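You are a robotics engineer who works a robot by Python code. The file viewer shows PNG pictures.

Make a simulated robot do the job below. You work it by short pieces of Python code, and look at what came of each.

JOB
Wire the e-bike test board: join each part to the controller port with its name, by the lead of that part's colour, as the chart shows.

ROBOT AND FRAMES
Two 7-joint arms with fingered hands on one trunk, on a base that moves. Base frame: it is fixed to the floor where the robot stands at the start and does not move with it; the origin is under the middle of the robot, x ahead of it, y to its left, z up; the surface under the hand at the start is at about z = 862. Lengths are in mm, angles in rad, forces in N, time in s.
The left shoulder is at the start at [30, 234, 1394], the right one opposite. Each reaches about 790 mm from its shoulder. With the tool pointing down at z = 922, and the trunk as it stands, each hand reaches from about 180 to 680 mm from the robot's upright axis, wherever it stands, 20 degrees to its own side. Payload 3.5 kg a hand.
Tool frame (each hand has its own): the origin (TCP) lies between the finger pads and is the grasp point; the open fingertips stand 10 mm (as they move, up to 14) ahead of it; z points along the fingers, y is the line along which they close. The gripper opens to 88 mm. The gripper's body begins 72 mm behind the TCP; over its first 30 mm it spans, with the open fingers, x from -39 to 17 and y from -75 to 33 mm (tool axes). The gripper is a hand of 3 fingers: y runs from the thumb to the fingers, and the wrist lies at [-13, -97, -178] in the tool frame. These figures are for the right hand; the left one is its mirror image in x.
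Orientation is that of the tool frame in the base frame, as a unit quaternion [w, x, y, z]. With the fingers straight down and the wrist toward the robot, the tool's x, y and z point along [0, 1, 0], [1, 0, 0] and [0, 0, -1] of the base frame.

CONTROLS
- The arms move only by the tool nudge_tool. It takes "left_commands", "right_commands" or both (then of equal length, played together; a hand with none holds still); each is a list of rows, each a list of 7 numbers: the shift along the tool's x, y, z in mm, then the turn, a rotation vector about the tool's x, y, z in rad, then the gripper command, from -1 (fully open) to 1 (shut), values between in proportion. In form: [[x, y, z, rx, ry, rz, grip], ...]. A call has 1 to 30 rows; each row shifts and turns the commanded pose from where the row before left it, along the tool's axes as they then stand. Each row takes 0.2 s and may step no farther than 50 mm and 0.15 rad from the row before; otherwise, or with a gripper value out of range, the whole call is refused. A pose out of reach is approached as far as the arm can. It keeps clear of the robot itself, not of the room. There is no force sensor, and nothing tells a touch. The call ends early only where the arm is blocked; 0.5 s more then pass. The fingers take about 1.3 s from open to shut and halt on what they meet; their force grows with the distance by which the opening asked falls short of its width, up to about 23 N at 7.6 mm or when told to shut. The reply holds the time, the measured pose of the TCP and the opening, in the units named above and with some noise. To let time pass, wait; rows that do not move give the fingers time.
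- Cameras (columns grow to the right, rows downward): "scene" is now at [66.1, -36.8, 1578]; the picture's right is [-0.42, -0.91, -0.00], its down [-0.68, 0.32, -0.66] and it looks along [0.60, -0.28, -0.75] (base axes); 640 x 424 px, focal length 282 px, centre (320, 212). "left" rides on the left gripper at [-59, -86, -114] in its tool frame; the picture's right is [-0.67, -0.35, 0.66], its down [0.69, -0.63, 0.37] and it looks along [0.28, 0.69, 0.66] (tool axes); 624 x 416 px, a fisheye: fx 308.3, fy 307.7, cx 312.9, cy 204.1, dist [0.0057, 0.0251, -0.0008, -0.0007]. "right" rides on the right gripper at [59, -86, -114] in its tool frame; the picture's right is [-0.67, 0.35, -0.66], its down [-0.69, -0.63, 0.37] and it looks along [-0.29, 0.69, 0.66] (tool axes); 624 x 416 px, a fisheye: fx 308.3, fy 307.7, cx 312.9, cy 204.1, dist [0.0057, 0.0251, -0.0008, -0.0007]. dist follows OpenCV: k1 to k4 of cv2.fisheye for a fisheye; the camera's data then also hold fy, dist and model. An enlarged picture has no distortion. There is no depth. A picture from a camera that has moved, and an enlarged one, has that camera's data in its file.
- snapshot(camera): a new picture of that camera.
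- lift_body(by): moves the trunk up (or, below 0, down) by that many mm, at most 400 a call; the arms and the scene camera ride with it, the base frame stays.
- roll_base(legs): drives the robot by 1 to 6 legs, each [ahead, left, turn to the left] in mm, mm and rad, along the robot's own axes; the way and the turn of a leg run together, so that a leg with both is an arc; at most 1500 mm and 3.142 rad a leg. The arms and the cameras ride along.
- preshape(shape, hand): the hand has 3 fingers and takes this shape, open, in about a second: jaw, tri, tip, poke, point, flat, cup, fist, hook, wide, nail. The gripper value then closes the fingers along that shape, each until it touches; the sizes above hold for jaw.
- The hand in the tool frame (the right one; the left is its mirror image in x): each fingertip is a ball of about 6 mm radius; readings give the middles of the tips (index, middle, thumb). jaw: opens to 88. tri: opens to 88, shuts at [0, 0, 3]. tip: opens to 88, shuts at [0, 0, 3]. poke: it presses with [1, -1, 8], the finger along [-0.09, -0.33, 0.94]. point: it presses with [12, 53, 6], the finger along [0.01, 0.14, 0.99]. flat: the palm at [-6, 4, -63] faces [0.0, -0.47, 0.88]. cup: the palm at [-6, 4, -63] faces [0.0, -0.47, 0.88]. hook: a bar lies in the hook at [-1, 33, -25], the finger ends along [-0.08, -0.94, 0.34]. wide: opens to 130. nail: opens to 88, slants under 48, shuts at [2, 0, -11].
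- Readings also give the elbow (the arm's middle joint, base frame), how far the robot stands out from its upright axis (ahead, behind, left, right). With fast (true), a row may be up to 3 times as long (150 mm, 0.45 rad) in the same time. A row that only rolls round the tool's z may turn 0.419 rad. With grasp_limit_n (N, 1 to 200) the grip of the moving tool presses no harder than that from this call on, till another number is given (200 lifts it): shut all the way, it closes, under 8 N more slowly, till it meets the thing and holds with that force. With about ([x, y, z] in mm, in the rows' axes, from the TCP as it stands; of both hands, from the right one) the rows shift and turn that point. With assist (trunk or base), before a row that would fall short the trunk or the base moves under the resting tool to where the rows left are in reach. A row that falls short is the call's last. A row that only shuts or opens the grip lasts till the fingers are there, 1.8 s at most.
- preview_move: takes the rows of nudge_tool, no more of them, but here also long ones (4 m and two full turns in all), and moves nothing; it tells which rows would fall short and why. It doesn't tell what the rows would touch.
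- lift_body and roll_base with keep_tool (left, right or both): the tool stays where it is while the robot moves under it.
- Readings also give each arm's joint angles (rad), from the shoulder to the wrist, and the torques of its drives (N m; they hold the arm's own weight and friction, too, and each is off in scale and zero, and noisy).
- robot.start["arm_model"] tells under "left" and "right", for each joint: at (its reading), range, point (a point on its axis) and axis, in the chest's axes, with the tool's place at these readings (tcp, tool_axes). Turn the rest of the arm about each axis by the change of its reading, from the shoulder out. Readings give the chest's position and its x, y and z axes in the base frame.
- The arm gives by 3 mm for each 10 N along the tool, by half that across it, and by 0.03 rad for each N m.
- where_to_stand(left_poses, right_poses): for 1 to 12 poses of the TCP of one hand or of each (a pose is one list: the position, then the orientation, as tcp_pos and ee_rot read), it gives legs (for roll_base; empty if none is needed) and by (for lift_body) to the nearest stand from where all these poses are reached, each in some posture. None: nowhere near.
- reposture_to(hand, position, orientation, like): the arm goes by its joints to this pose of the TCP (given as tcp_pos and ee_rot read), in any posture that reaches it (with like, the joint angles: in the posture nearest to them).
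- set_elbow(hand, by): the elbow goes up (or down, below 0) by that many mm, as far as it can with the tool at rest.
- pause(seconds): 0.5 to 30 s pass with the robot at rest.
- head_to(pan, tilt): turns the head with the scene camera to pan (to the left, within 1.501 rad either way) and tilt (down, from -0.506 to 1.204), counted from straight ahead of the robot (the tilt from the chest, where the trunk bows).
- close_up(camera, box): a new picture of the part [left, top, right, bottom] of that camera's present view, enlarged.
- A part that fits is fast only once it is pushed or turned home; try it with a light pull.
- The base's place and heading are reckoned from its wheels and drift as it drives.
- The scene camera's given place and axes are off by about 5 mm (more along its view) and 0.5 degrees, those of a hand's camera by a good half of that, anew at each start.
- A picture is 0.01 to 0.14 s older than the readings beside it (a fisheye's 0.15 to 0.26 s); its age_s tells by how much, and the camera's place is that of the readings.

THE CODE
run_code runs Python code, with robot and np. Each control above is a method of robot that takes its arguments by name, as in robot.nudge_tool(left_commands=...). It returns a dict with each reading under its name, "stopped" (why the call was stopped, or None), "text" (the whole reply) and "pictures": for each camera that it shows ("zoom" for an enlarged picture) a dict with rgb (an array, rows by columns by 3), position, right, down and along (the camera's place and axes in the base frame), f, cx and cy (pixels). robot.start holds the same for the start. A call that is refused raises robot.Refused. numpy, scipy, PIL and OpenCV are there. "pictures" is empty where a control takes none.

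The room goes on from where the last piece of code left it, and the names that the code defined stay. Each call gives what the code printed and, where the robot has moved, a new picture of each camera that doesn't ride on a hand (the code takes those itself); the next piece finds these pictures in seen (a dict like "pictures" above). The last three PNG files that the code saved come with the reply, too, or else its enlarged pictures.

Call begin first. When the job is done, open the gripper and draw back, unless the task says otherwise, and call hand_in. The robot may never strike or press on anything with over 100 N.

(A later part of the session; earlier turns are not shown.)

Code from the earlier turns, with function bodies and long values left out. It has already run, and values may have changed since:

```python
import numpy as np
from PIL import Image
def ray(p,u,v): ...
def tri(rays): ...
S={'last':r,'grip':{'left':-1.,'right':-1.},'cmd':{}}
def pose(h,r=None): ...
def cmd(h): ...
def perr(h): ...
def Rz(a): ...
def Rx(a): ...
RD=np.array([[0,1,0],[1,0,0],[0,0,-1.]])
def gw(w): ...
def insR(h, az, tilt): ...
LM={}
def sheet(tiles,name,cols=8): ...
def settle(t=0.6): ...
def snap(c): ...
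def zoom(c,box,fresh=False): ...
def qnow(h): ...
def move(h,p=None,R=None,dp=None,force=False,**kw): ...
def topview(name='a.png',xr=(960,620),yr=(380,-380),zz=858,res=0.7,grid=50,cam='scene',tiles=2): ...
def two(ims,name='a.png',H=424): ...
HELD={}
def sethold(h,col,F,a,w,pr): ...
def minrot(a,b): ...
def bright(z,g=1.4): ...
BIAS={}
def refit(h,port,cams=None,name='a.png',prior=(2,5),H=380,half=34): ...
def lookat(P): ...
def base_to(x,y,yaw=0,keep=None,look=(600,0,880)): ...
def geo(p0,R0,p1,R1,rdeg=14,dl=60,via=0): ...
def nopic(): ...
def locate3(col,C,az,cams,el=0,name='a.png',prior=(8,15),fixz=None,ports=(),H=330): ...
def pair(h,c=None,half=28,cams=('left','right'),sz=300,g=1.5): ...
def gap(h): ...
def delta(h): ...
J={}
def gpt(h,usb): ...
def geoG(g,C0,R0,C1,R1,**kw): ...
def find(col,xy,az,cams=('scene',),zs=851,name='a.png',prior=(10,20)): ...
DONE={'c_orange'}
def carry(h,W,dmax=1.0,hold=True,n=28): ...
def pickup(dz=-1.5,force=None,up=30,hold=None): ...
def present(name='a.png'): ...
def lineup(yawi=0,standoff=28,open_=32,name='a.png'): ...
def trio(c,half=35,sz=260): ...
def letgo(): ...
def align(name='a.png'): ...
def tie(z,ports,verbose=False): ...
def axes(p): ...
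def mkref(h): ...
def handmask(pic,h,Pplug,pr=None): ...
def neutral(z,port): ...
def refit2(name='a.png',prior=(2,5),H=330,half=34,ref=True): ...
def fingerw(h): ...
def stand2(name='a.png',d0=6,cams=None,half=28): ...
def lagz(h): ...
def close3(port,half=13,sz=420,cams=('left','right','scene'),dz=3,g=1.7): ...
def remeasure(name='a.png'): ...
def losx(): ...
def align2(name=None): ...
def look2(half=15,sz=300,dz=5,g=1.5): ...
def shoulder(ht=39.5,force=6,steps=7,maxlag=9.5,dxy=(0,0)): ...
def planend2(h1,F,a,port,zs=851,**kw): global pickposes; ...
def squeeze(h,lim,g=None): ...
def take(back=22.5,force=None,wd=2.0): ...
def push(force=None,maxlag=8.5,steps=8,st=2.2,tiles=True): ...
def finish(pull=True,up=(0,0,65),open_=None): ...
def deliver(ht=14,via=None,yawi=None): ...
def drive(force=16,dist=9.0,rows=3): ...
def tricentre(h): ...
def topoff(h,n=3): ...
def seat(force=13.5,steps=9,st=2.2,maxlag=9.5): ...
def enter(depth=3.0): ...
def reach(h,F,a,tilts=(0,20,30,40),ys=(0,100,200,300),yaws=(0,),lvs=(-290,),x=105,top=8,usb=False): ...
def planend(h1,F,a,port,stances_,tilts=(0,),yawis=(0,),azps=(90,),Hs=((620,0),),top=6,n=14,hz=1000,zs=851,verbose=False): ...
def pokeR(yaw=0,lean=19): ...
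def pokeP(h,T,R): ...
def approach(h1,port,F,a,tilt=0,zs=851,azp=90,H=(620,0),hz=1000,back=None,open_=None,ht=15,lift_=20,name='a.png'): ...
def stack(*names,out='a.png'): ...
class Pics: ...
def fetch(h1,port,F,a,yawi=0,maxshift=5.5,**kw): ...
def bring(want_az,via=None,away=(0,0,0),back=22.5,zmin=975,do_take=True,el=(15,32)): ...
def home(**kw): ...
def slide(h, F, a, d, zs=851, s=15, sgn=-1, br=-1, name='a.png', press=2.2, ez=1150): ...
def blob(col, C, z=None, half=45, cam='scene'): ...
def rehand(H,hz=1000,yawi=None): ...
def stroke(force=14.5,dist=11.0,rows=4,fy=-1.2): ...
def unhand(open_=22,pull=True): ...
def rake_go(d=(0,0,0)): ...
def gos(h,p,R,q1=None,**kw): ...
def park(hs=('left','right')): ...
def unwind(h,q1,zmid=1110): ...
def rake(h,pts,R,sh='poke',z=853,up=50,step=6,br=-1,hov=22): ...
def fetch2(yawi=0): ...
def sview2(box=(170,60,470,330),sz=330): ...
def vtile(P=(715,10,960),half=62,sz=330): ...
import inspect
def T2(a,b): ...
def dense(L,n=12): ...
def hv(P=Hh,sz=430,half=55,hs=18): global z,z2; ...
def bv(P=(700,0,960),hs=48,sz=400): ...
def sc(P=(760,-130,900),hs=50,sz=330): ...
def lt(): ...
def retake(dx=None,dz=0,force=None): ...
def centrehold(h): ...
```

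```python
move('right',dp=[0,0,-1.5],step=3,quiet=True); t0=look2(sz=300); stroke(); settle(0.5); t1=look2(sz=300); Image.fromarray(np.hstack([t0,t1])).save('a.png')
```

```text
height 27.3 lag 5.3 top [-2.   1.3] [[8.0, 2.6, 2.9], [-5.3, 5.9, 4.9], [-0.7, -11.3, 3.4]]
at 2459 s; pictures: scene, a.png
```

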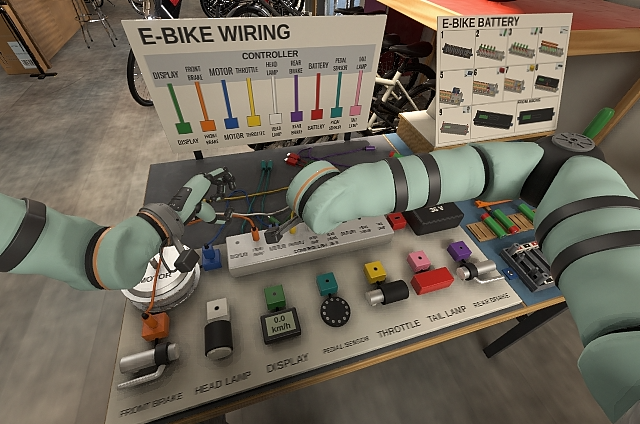

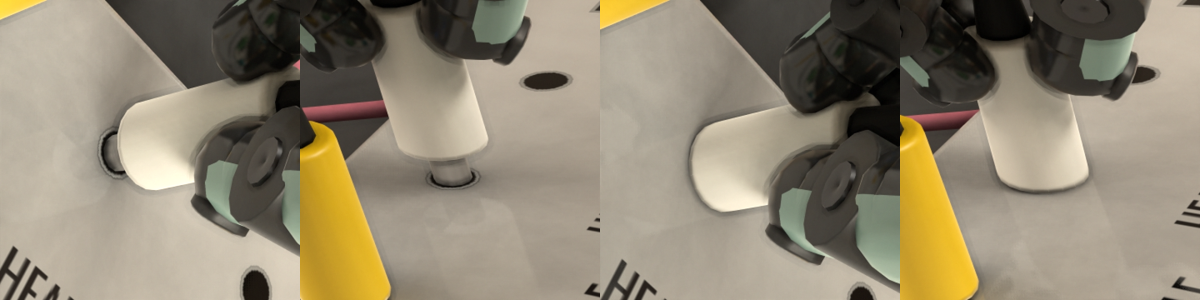

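```python
def done1(**kw):
    h=J['h2']; t=unhand(**kw); a_=np.array(Image.open('a.png')); move(h,dp=[0,0,25],step=9,quiet=True,force=True); settle(0.5)
    P=LM[J['port']]; t2=np.hstack(np.split(pair(h,c=P+[0,0,60],half=70,cams=(h,S['cams'][1]),sz=300,g=1.4),2)); two([a_,t2],'a.png',H=300); print('d',J['d'])
def done2(hs=('left','right'),up=50):
    DONE.add(J['port']); move(J['h2'],dp=[0,0,up],step=15,quiet=True,force=True); park(hs); print(len(DONE),sorted(DONE))
done1()
```

```text
pull lag 3.5
front over the socket 4.6, off [-17.   8.] lean [-28.   13.4]
d 4.646297214432593
at 2468 s; pictures: scene, a.png
```

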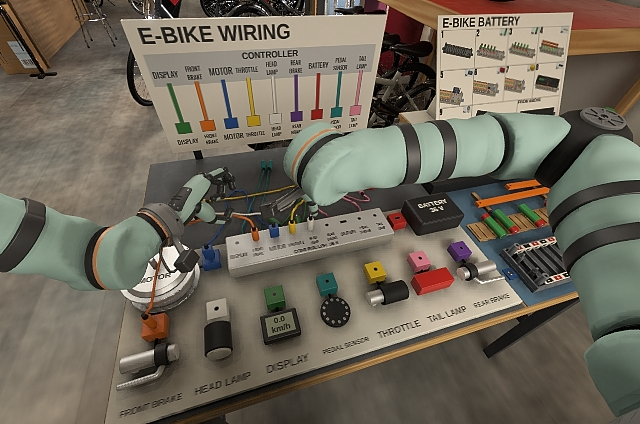

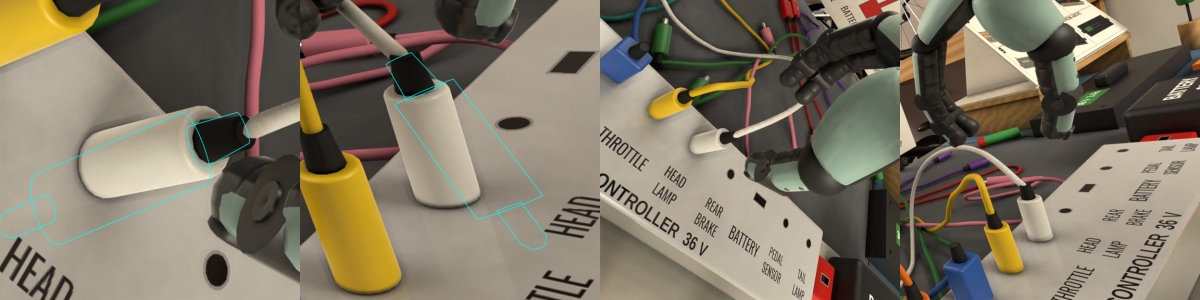

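```python
done2(); base_to(90,0,0,look=(640,0,880)); lookat((760,0,860)); topview('a.png',xr=(960,580),yr=(330,-380),res=0.58,tiles=2)
```

```text
6 ['c_blue', 'c_orange', 'c_white', 'c_yellow', 'p_blue', 'p_orange']
reloc shift [0.53 1.46] deg -0.01 res [0.09 0.11 0.17 0.03 0.07]
stance [  92.6    2.4   -0.3 -253. ]
at 2490 s; pictures: scene, a.png
```

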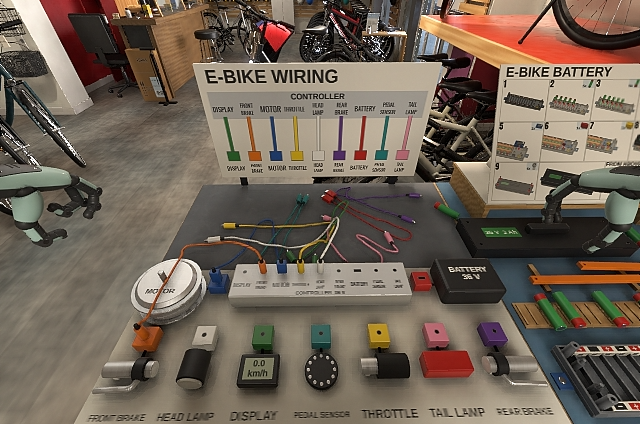

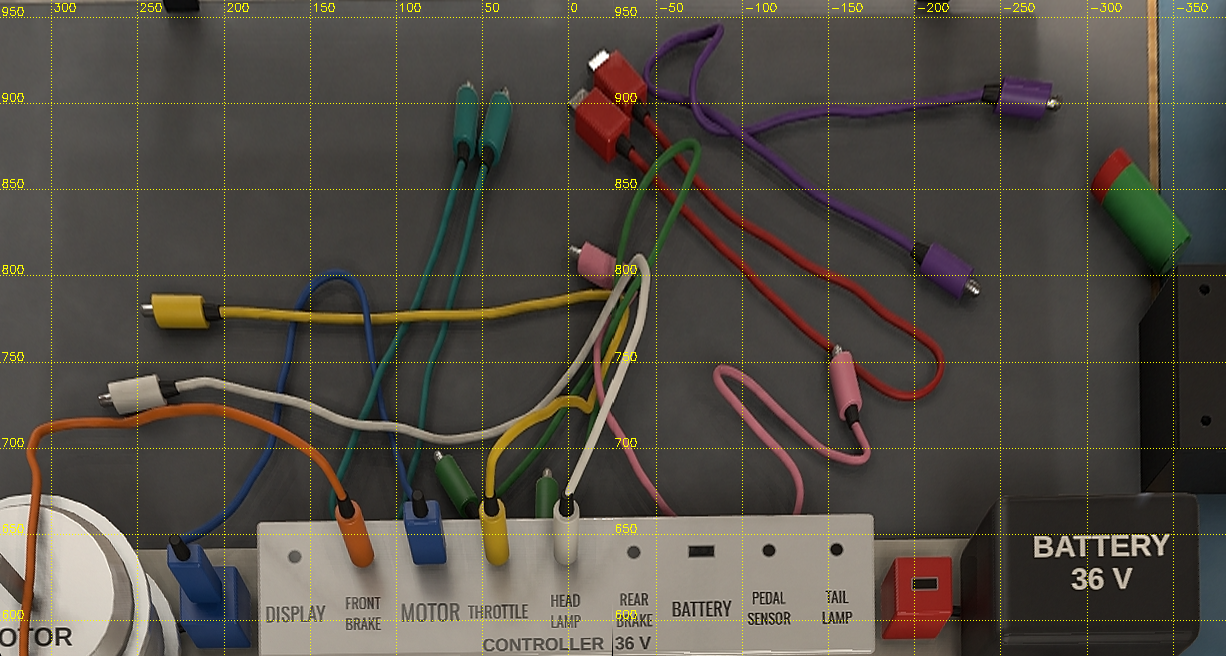

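```python
F,a,w=find('purple',(803,-219),-122)
sts=[(90,y_,yw,-250) for y_ in (0,-70,-140) for yw in (0,15)]
planend('right',F,a,'c_purple',sts,tilts=(0,20),yawis=(0,-30),azps=(90,),Hs=((650,-110),),top=6)
```

```text
purple front [ 795.6  -229.62  857.75] az -123.4 el -0.2 w [ 0.83 -0.55 -0.  ]
2 bad 
1.5 (90, 0, 15, -250) tilt 0 azp 90 (650, -110) yawi -30 1.0 0.6 [ 1.4 -2.3  1.2 -1.7] [-2.3  0.3 -1.3] [ 1.4  1.3 -0.7  1.9] [ 1.5  1.4 -1.2  1.2]
1.6 (90, 0, 0, -250) tilt 0 azp 90 (650, -110) yawi -30 1.0 0.6 [ 0.9  1.5 -1.2  1.8] [ 1.2 -0.4  1.8] [ 1.7  1.1 -0.9  2.3] [ 1.8  1.3 -1.3  1.5]
1.6 (90, 0, 15, -250) tilt 0 azp 90 (650, -110) yawi 0 1.0 0.6 [ 1.4 -2.3  1.2 -1.7] [-2.3  0.3 -1.3] [ 1.4  1.3 -0.7  1.9] [ 1.4  1.4 -1.6  1.9]
1.6 (90, -70, 15, -250) tilt 0 azp 90 (650, -110) yawi -30 1.0 0.6 [ 1.3  1.4 -1.5  2.1] [ 1.  -0.6  2.2] [ 1.5  1.3 -0.7  1.8] [ 1.6  1.4 -1.1  1.1]
1.6 (90, -140, 15, -250) tilt 0 azp 90 (650, -110) yawi 0 0.9 0.7 [ 1.2  1.4 -1.6  2.2] [ 0.9 -0.8  2.4] [ 1.6  1.4 -0.8  1.6] [ 1.7  1.3 -1.5  1.8]
1.6 (90, -140, 15, -250) tilt 0 azp 90 (650, -110) yawi -30 0.9 0.6 [ 1.2  1.4 -1.6  2.2] [ 0.9 -0.8  2.4] [ 1.6  1.4 -0.8  1.6] [ 1.7  1.4 -1.1  1. ]
at 2490 s; pictures: a.png
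```

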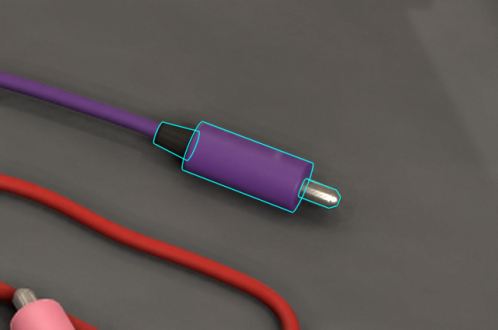

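```python
base_to(90,-70,15,look=(620,-100,880))
PC=Pics()
d=approach('right','c_purple',F,a,H=(650,-110)); PC.add(); assert d<5
ok=pickup(); PC.add(); PC.done(); print(ok)
p0,R0=cmd('right'); g=gpt('right',False); Rh=insR('right',-90,45) if False else None
print(J['azp'],insR('right',J['azp'],45))
```

```text
reloc shift [0.05 1.08] deg 0.10 res [0.22 0.16 0.08 0.12 0.11]
stance [  89.4  -67.9   15.1 -252. ]
clear [('nb_pack', 87), ('batt', 88), ('ctrl', 94)] q [ 1.4  1.  -1.3  1.3  1.3 -1.6  2.1]
purple front [ 794.58 -230.04  857.74] az -124.2 el 0.0 w [ 0.83 -0.56 -0.  ]
shift [-1.  -0.4 -0. ] score 153
tips z [856.1 884.4 857.3] gap 18.5 [[3.4, 7.5, -10.2], [-7.2, -2.0, -49.1], [2.0, -11.0, -11.5]]
True
90 [[ 0.    1.    0.  ]
 [ 0.71 -0.    0.71]
 [ 0.71  0.   -0.71]]
at 2510 s; pictures: scene, c.png
```

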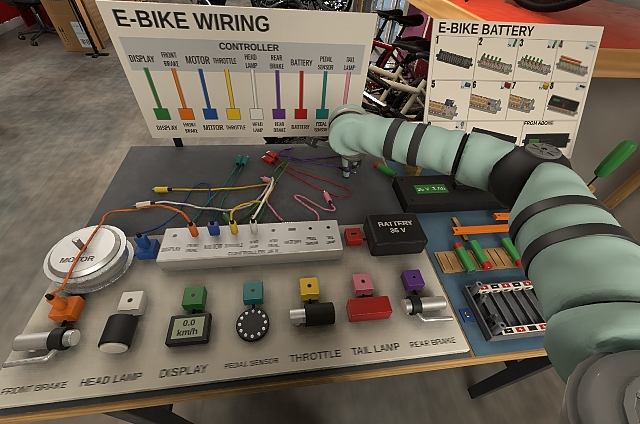

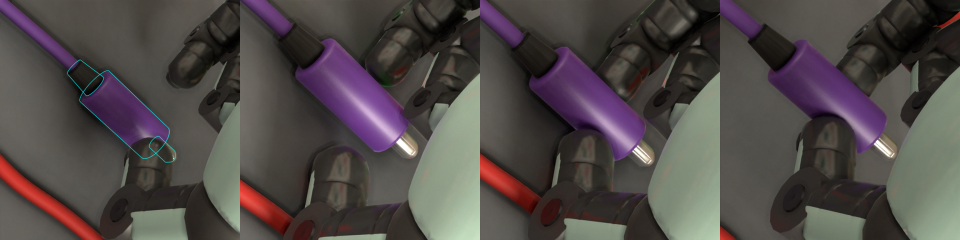

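```python
def hoist(h,pts,R,P=None,hs=70,hold=True):
    T=[]
    for v in pts:
        carry(h,geo(*cmd(h),np.array(v,float),R,dl=45),hold=hold); settle(0.5); T.append(sc(P,hs=hs,sz=300))
    print('gap',gap(h),qnow(h)); sheet(T,'a.png',2) if len(T)>2 else Image.fromarray(np.hstack(T)).save('a.png')
Rh=Rz(-15)@Rx(25)@RD; lookat((800,-180,960))
hoist('right',[(760,-225,1080),(725,-240,1210),(715,-245,1270),(715,-245,1300)],Rh,P=(820,-170,930))
```

```text
gap 19.4 [ 1.87  1.35 -0.7   1.37  2.12 -2.15  1.84]
at 2526 s; pictures: scene, a.png
```

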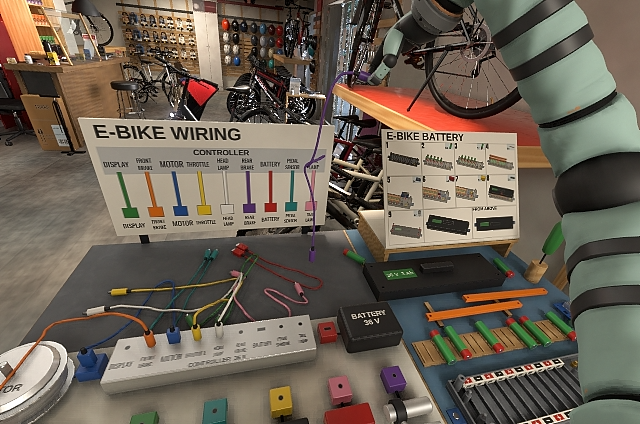

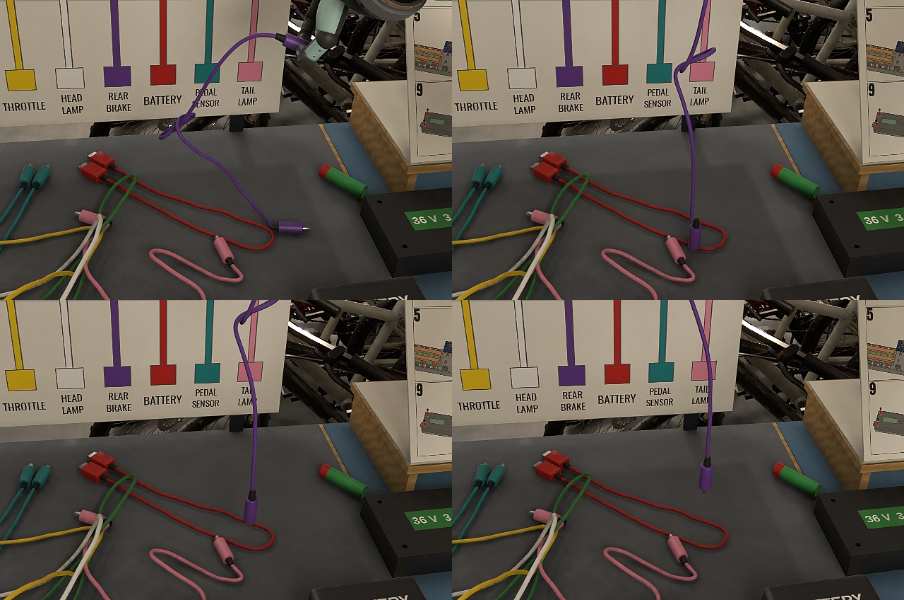

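```python
settle(1.5); p=snap('scene'); z=zoom('scene',[285,140,345,180]); z1=zoom('scene',[283,232,343,272]); l=snap('left'); r=snap('right')
two([bright(z,1.3),bright(z1,1.3),r['rgb']],'a.png',H=400); print(pose('right')[0])
```

```text
[ 714.68 -244.7  1299.9 ]
at 2531 s; pictures: scene, a.png
```

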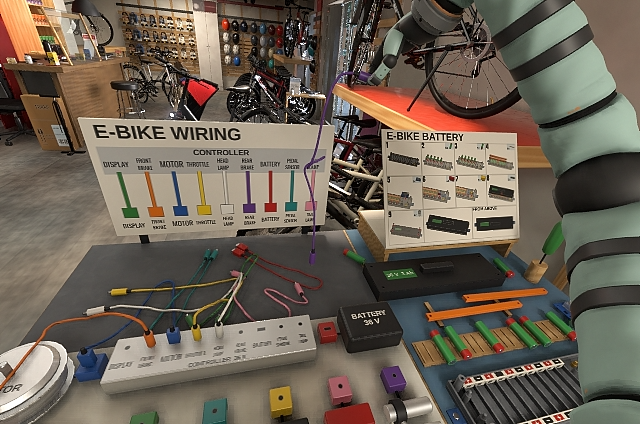

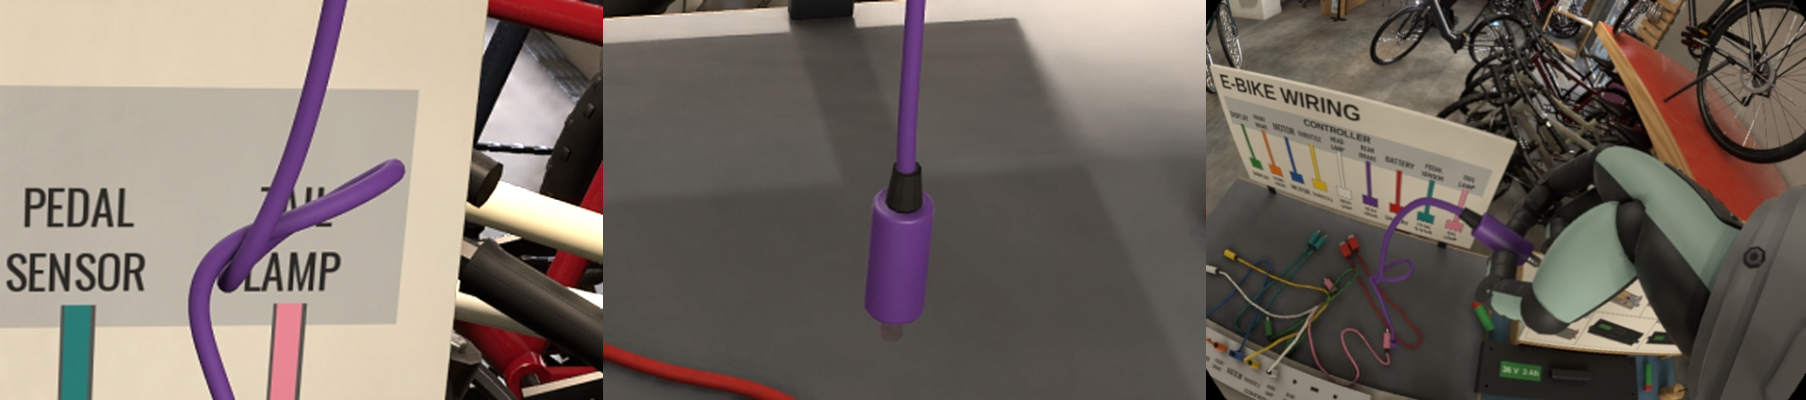

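```python
def hang(col,guess,cams=('scene','right')):
    F,a,w=locate3(col,guess,0,cams,el=-88,prior=(25,15),name='b.png',H=240); return F
zz=zoom('right',[140,310,240,410]); u=tri([ray(z1,(891-603)*424/400,338*424/400),ray(r,(1392-1206)*416/400,345*416/400)]); print(u)
Ft=hang('purple',u[0]+[0,0,20]); print(Ft-pose('right')[0])
```

```text
(array([ 716.94, -179.69,  944.49]), [0.49, 0.49])
purple front [ 720.02 -180.94  951.16] az 49.4 el -85.4 w [-0.    1.    0.06]
[   5.34   63.76 -348.74]
at 2531 s; pictures: b.png
```

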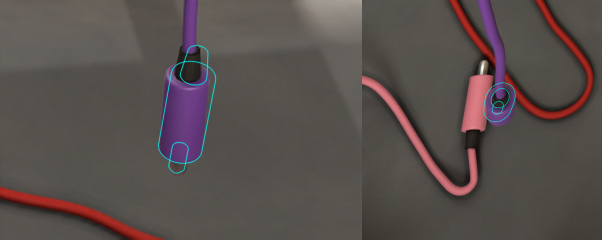

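```python
PC=Pics(); lookat((720,-200,900))
carry('right',geo(*cmd('right'),np.array([697,-345,1280.]),Rh,dl=30)); carry('right',geo(*cmd('right'),np.array([697,-347,1228.]),Rh,dl=25)); settle(2.0)
hoist('right',[(697,-347,1207),(697,-322,1192),(692,-265,1150),(675,-190,1075)],Rh,P=(720,-210,900),hs=55); PC.add()
lookat(J['Hc']-[0,0,50]); g=gpt('right',False); p,R=cmd('right'); carry('right',geoG(g,p+R@g,R,J['Hc'],insR('right',90,45),rdeg=16))
BIAS.pop('right',None); refit('right','c_white',cams=('right','scene'),prior=(3,12),H=300); PC.add(); delta('right'); lineup(-30); PC.add(); PC.done()
```

```text
gap 18.799999999999997 [ 1.23  1.49 -0.62  2.08  1.71 -1.64  2.09]
held [ -4.9  -0.6 -16.1] [-0.95  0.01 -0.31] | a [ 0.01 -0.89 -0.45] tip-port [  43.4 -127.8   97.6]  ties [None, None]
pinch 10.3 behind front, outward -1.7, pivot -18.0 deg, gap 18.8
take posture [ 1.6  0.6 -1.3  1.6  1.  -0.4  2. ] [('plug_c_white', 70), ('plug_c_yellow', 73), ('plug_c_blue', 85)]
h2 camera says [ 2.3 -0.6  1. ] [-0.01  0.   -0.01]
at 2568 s; pictures: scene, c.png
```

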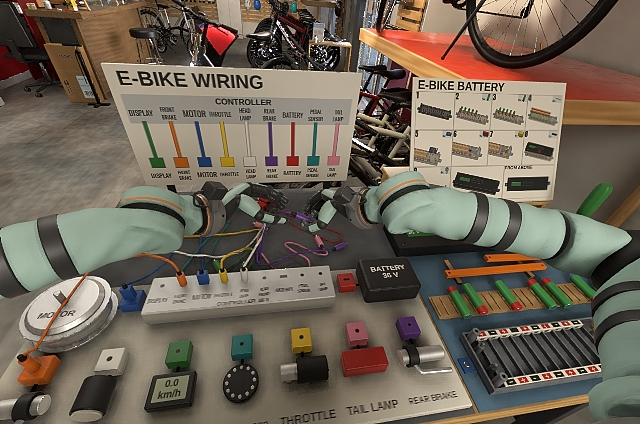

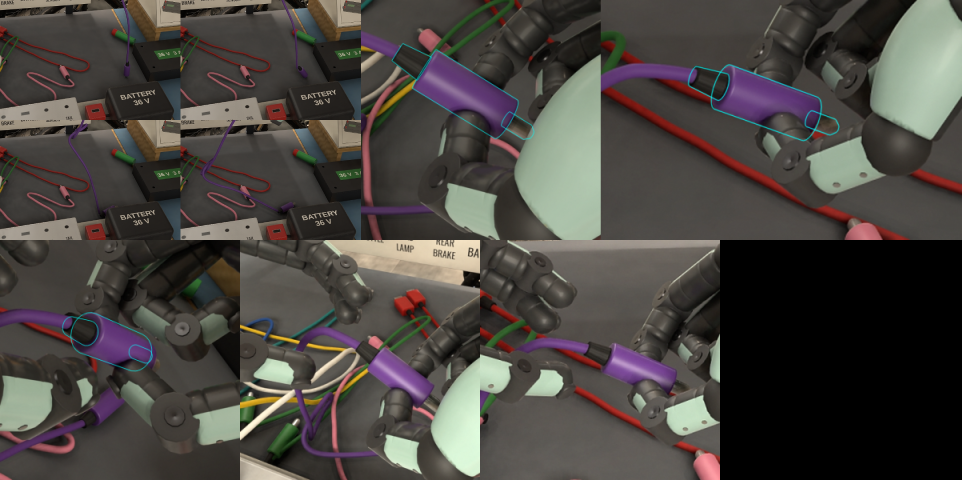

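```python
def take2(back=22.5):
    h=J['h2']; take(back=back,force=9 if J['usb'] else 6,wd=0); c=tricentre(h); print('centre',c.round(1))
    if not J['usb']:
        if abs(c[0])>2.4 or gap(h)<15.5: retake(dx=c[0]+0.5*np.sign(c[0]))
        centrehold(h)
take2()
```

```text
[[-8.9, 4.5, 2.5], [6.9, 9.4, 3.0], [-0.1, -10.9, 1.3]] gap 17.9 w 4.9
centre [1.1 0.  2.3]
at 2573 s; pictures: scene, b.png
```

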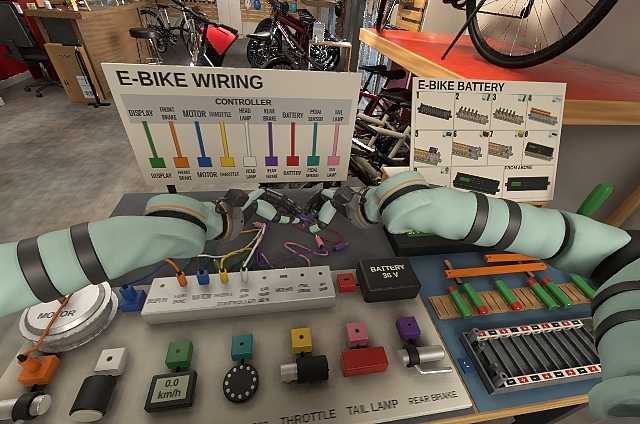

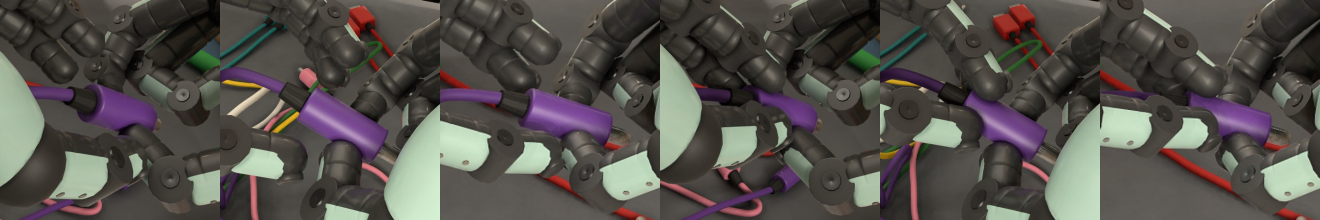

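```python
bring(285,do_take=False)
```

```text
held [ 0.2 -0.2 28. ] [0.04 0.02 1.  ] | a [ 0.03 -0.87 -0.49] tip-port [  44.5 -129.2   96.4]  ties [None, None]
clear at seat [('plug_c_white', 12), ('plug_c_yellow', 42), ('plug_c_blue', 67)]
observer right [ 695. -114.  976.] view from [ 0.26 -0.83  0.49] dist 266 46
held [ 2.1 -1.8 25. ] [ 0.04 -0.15  0.99] | lean [-8.4  5.2] tip-port [-2.5  2.7 16.7]  ties [[0.4, -0.6, 0.3], [-0.5, 0.5, 1.0]]
left at [607.27 -32.6  938.3 ] w 3.9 q [ 1.62  0.58 -1.27  1.76  1.25 -1.12  1.22] elbow [ 382.  304. 1105.]
held [ 0.7 -1.9 25.7] [ 0.02 -0.13  0.99] | lean [ 0.3 -1.6] tip-port [ 0.5 -0.8  5.8]  ties [[0.2, -0.0, 0.2], [-0.5, 0.4, 0.9]]
left at [606.82 -33.4  934.2 ] w 3.9 q [ 1.62  0.57 -1.28  1.75  1.25 -1.15  1.22] elbow [ 386.  299. 1109.]
held [ 1.  -1.5 23.7] [ 0.02 -0.14  0.99] | lean [-0.3  0.1] tip-port [ 0.1 -0.2  3.9]  ties [None, None]
entered: lag [ 0.28 -0.71  1.95]
[[-7.0, 3.9, 3.4], [6.8, 9.4, 4.7], [-0.6, -10.1, 2.2]]
at 2596 s; pictures: scene, c.png
```

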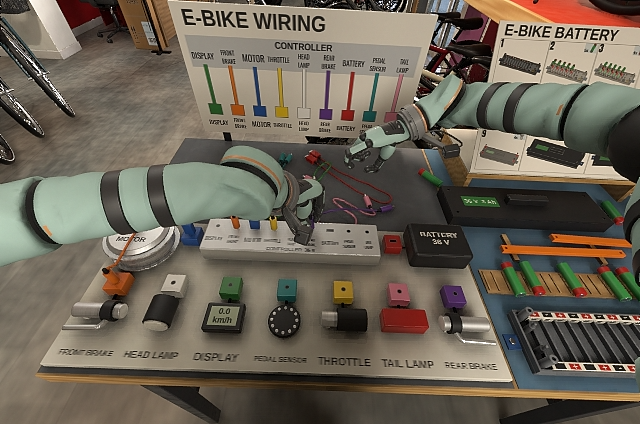

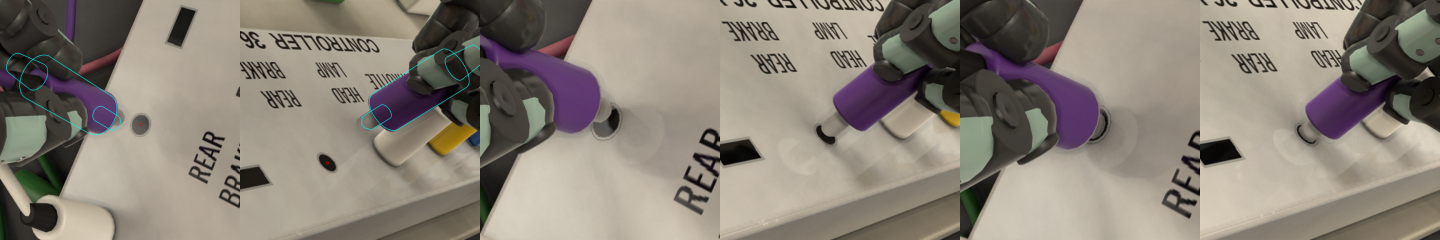

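```python
t0=look2(sz=300); stroke(); settle(0.5); t1=look2(sz=300); Image.fromarray(np.hstack([t0,t1])).save('a.png')
```

```text
height 24.8 lag 5.8 top [ 1.4 -3. ] [[-6.5, -2.0, 1.2], [8.1, 11.8, 5.0], [-0.3, -5.5, 1.5]]
at 2598 s; pictures: scene, a.png
```

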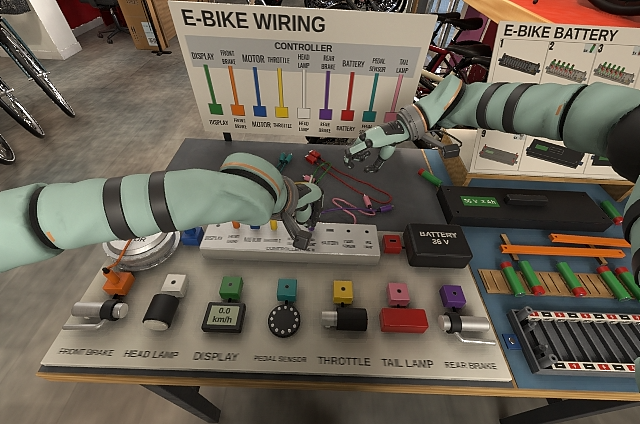

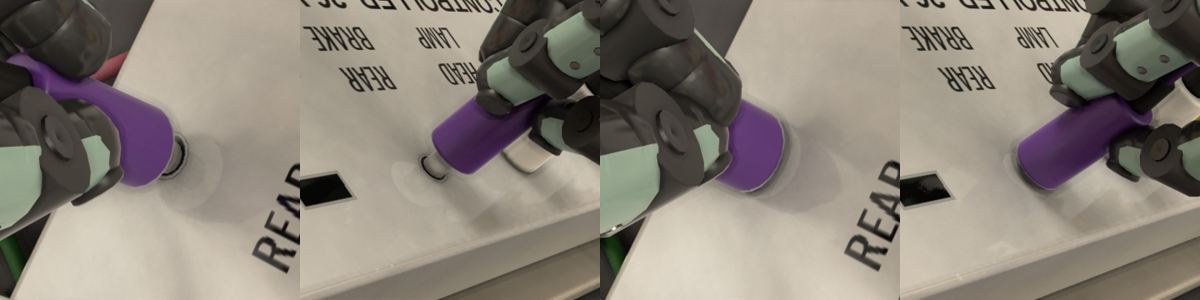

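```python
squeeze('left',6); settle(0.5); print(S['last']['left_fingertips'],lagz('left'))
Image.fromarray(look2(sz=500,half=18,dz=10)).save('a.png')
```

```text
[[-6.4, -2.5, 1.5], [7.9, 11.6, 4.9], [-1.1, -6.3, 1.5]] 4.048278403837344
at 2599 s; pictures: scene, a.png
```

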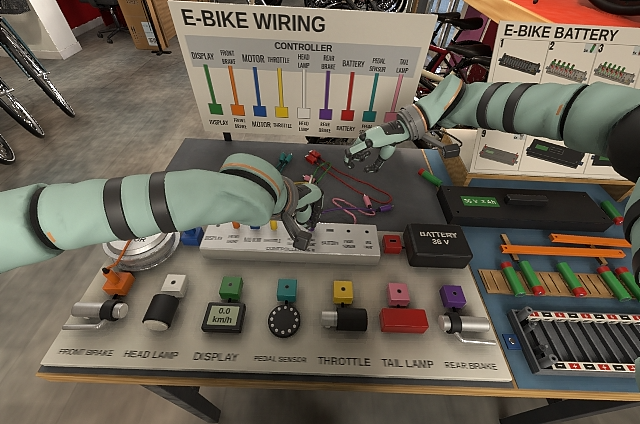

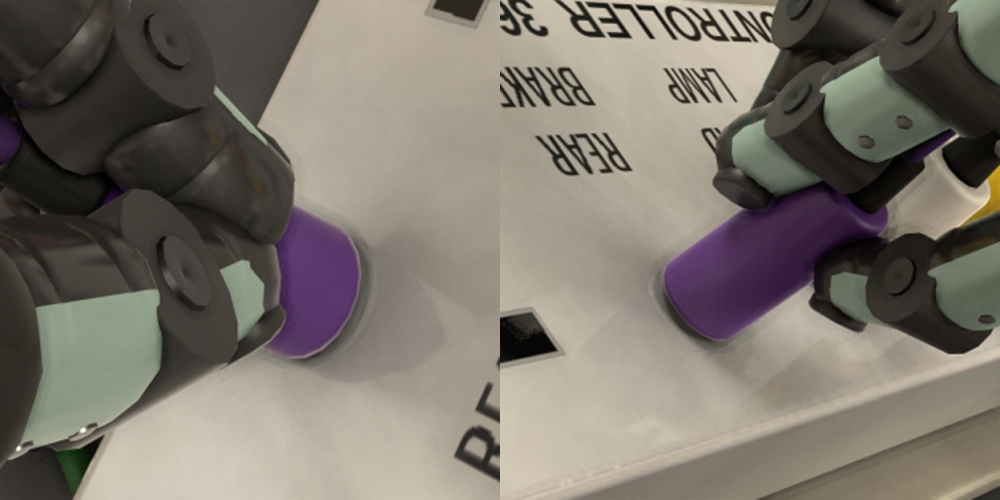

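```python
move('left',dp=[0,0,3.0],step=3,quiet=True); squeeze('left',6,gw(20)); settle(0.7); print(S['last']['left_fingertips'],lagz('left'))
Image.fromarray(look2(sz=500,half=18,dz=10)).save('a.png')
```

```text
[[-8.2, 16.4, 3.1], [7.2, 15.8, 3.2], [0.8, -16.6, 3.6]] 1.1482784038373666
at 2602 s; pictures: scene, a.png
```

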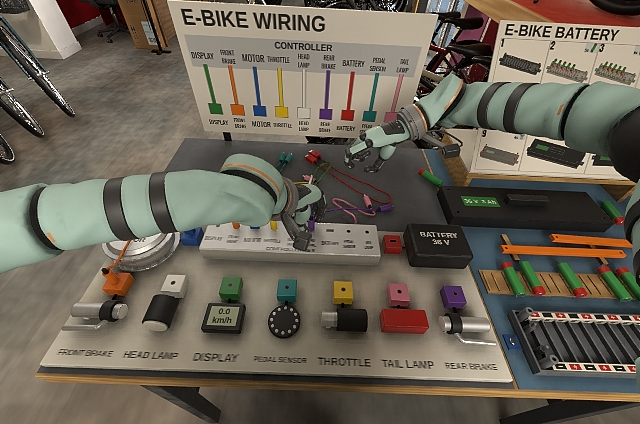

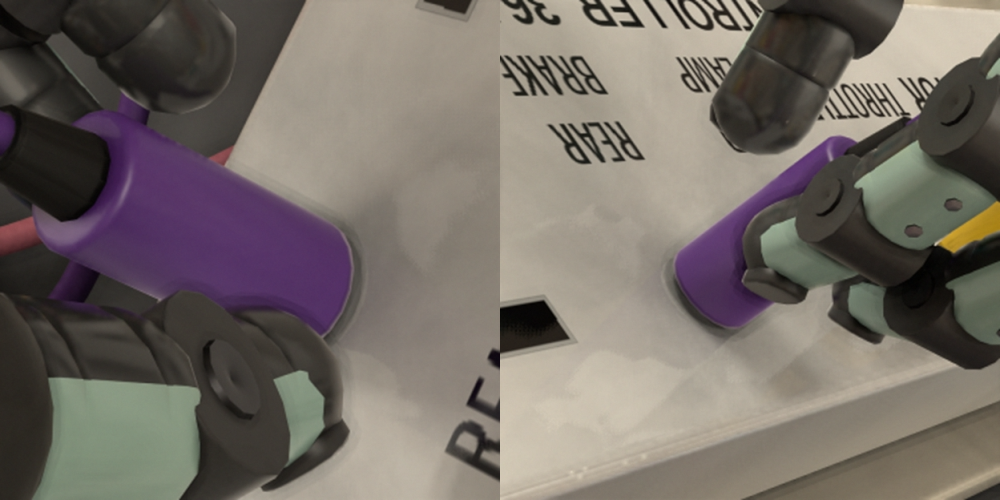

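```python
d=stand2(d0=2,name='a.png'); print(d,pose('left')[0]-LM['c_purple'],BIAS)
```

```text
front over the socket 2.0, off [-0.2  1.3] lean [-2.1 -1.1]
1.9660423490419134 [-3.6   2.37 23.08] {'left': array([ 0.22, -0.02,  0.19]), 'right': array([-0.46,  0.41,  0.87])}
at 2602 s; pictures: a.png
```

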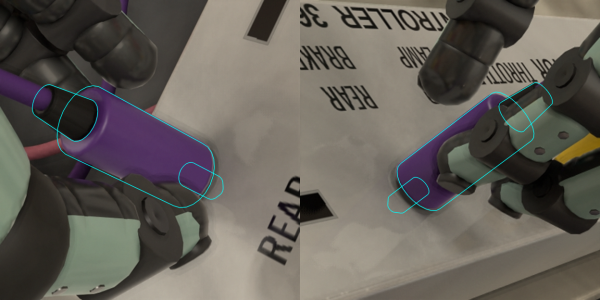

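```python
def regrip(ht=24.0,dxy=(0,0),force=6):
    h=J['h2']; P=LM[J['port']]; b=BIAS.get(h,np.zeros(3)); R=cmd(h)[1]; R=minrot(R[:,2],np.array([0,0,-1.]))@R
    move(h,P+[dxy[0],dxy[1],ht]-R@np.array([0,-1,0.])-b*[1,1,0],R,step=3,rstep=0.04,quiet=True,force=True); settle(0.5); move(h,dp=-perr(h)[0]*[.6,.6,0],step=3,quiet=True)
    squeeze(h,force,gw(0)); settle(0.6); p,R=pose(h); J['top0']=p+R@tricentre(h); print('regrip',S['last'][h+'_fingertips'],tricentre(h).round(1),'gap %.1f'%gap(h))
regrip(25,(0.5,1.2))
squeeze('left',12,1.0); L=[]; T=[]
for i in range(4):
    move('left',dp=[0,0,-2.2],step=4,quiet=True); settle(0.5); L.append((round(pose('left')[0][2]-LM['c_purple'][2],1),round(lagz('left'),1))); T.append(pair('left',c=LM['c_purple']+[0,0,6],half=15,cams=('right',),sz=280,g=1.4))
    if L[-1][1]>6.5: break
print(L,S['last']['left_fingertips']); Image.fromarray(np.hstack(T)).save('a.png')
```

```text
regrip [[-8.3, 7.5, 4.4], [7.7, 7.8, 3.0], [-0.2, -10.5, 3.4]] [-0.2  0.4  3.6] gap 18.1
[(np.float64(24.0), 1.2), (np.float64(23.0), 2.4), (np.float64(23.5), 5.1), (np.float64(22.8), 6.6)] [[-7.4, 7.5, 4.0], [7.9, 7.2, 3.1], [0.5, -8.9, 3.7]]
at 2610 s; pictures: scene, a.png
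```

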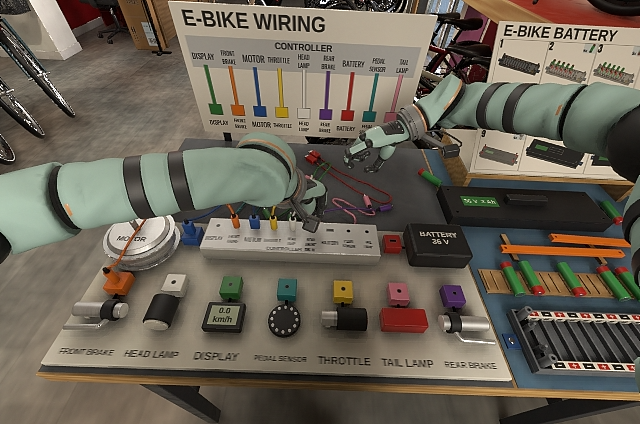

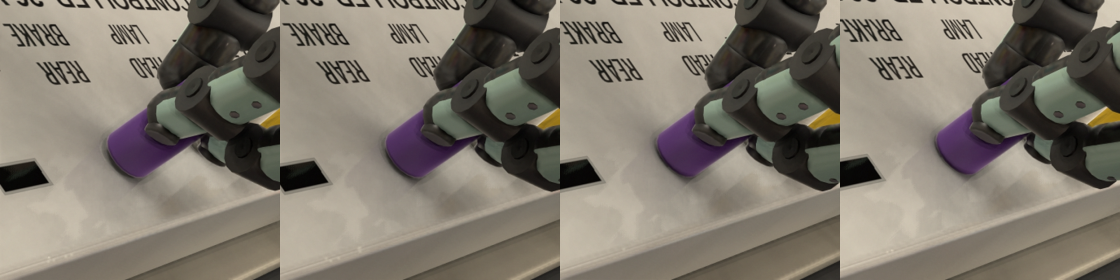

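```python
done1()
```

```text
pull lag -1.0
front over the socket 0.7, off [ 0.1 -1.3] lean [-1.6  0.2]
d 0.7072155742873747
at 2618 s; pictures: scene, a.png
```

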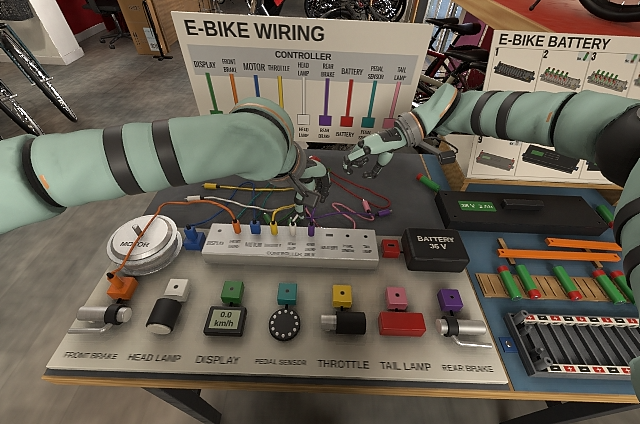

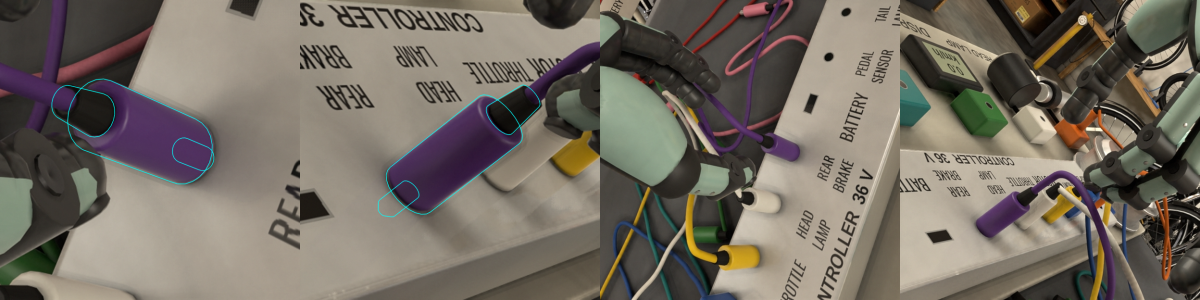

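```python
done2(); lookat((740,-50,860)); topview('a.png',xr=(940,580),yr=(200,-340),res=0.46,tiles=2)
```

```text
7 ['c_blue', 'c_orange', 'c_purple', 'c_white', 'c_yellow', 'p_blue', 'p_orange']
at 2635 s; pictures: scene, a.png
```

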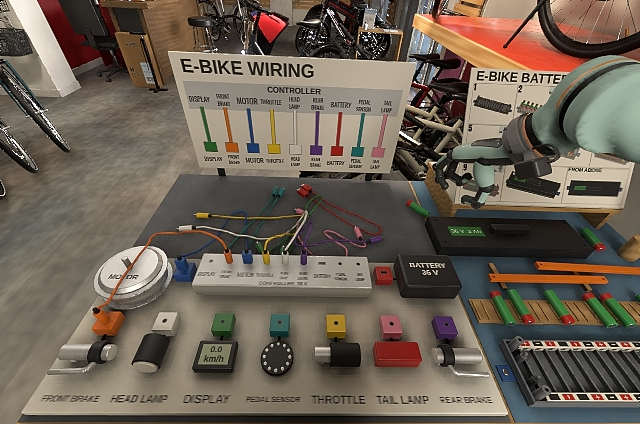

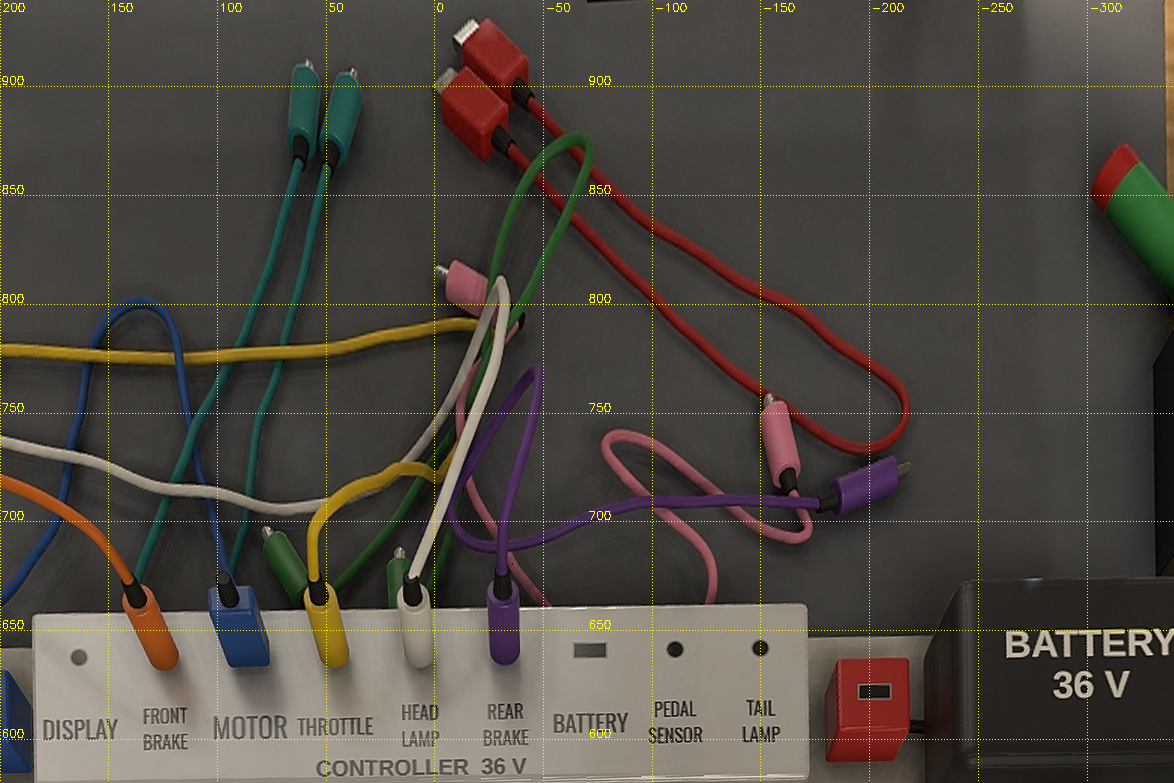

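```python
F,a,w=find('purple',(718,-198),-68)
sts=[(x_,y_,yw,-250) for x_ in (40,80) for y_ in (-200,-300,-400) for yw in (0,)]+[(60,-200,-20,-250),(60,-300,-20,-250)]
planend('right',F,a,'p_purple',sts,tilts=(0,),yawis=(0,-30),azps=(90,),Hs=((560,-200),),top=8,hz=1010)
```

```text
purple front [ 722.   -209.81  857.77] az -67.2 el -0.1 w [0.92 0.39 0.  ]
5 bad 
2.4 (40, -200, 0, -250) tilt 0 azp 90 (560, -200) yawi -30 1.6 0.8 [ 0.9  1.6 -0.8  0.8] [ 1.1 -1.   2.1] [ 2.1  1.2 -1.   2.1] [ 1.9  1.3 -1.5  1.7]
3.0 (40, -200, 0, -250) tilt 0 azp 90 (560, -200) yawi 0 1.6 1.4 [ 0.9  1.6 -0.8  0.8] [ 1.1 -1.   2.1] [ 2.1  1.2 -1.   2.1] [ 1.8  1.5 -1.7  2.4]
3.7 (80, -200, 0, -250) tilt 0 azp 90 (560, -200) yawi -30 1.6 2.1 [ 1.2  1.4 -0.9  1.1] [ 1.1 -1.1  2.3] [ 2.2  1.1 -1.1  2.3] [ 2.   1.3 -1.6  1.9]
4.3 (80, -200, 0, -250) tilt 0 azp 90 (560, -200) yawi 0 1.6 2.7 [ 1.2  1.4 -0.9  1.1] [ 1.1 -1.1  2.3] [ 2.2  1.1 -1.1  2.3] [ 1.9  1.6 -1.7  2.6]
8.0 (80, -300, 0, -250) tilt 0 azp 90 (560, -200) yawi 0 1.7 6.3 [ 0.9  1.5 -0.9  1.1] [ 1.  -1.1  2.6] [ 2.3  1.4 -1.   1.8] [ 2.2  1.5 -2.1  2.6]
8.3 (80, -300, 0, -250) tilt 0 azp 90 (560, -200) yawi -30 1.7 6.6 [ 0.9  1.5 -0.9  1.1] [ 1.  -1.1  2.6] [ 2.3  1.4 -1.   1.8] [ 2.3  1.2 -1.5  1.8]
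at 2635 s; pictures: a.png
```

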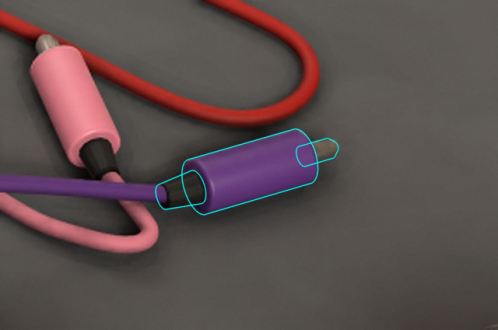

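```python
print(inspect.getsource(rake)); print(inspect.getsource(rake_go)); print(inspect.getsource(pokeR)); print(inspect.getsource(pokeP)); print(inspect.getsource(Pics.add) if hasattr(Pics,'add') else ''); Fp,ap=F,a; nopic()
```

```text
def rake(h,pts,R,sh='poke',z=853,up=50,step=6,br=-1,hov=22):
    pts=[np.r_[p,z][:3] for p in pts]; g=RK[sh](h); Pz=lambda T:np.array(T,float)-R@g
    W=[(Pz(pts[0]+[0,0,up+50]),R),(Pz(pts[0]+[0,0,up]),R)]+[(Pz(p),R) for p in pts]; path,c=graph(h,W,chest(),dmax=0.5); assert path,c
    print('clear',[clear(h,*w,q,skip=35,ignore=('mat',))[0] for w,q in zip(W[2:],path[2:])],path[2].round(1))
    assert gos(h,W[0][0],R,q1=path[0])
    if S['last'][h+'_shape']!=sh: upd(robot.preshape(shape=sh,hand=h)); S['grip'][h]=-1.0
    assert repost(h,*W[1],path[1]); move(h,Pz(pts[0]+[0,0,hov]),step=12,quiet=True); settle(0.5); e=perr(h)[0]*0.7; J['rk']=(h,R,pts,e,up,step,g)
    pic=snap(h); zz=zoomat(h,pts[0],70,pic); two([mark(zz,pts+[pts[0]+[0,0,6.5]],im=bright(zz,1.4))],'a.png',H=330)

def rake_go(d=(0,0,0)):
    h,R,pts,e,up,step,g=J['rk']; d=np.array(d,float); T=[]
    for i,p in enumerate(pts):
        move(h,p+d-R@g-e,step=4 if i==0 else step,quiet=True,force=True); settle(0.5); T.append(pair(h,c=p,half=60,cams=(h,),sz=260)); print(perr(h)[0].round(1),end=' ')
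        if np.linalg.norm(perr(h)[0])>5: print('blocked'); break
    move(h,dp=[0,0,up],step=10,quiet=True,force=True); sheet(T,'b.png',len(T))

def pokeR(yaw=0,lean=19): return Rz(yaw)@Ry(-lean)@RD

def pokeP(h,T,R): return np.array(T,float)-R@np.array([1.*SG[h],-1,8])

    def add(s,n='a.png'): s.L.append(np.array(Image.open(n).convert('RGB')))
at 2635 s; pictures: a.png
```

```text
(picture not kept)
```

```python
rake('right',[(758,-194),(775,-235),(795,-272)],pokeR(0,19))
```

```text
clear [('ctrl', 19), ('ctrl', 28), ('nb_pack', 29)] [ 1.2  1.2 -1.3  1.8  0.7 -1.3  2. ]
at 2643 s; pictures: scene, a.png
```

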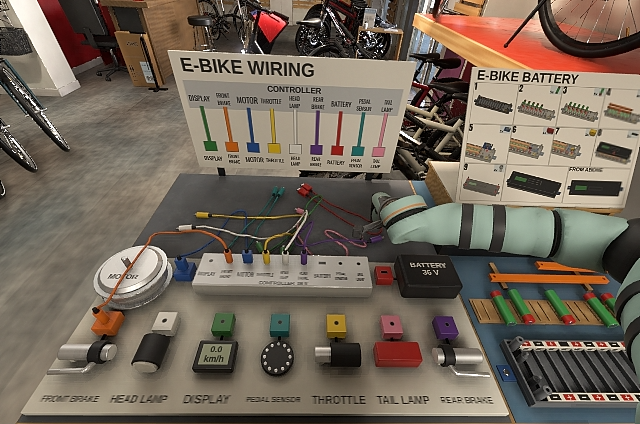

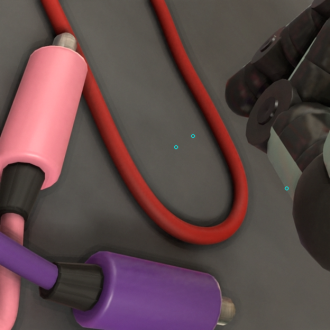

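```python
rake_go(); move('right',dp=[-20,-40,80],step=20,quiet=True); lookat((760,-150,860)); topview('a.png',xr=(940,620),yr=(60,-360),res=0.42,tiles=1)
```

```text
[ 0.5  1.3 -0.5] [ 0.4  1.3 -1.6] [-0.1 -0.1 -0.1]
at 2655 s; pictures: scene, b.png, a.png
```

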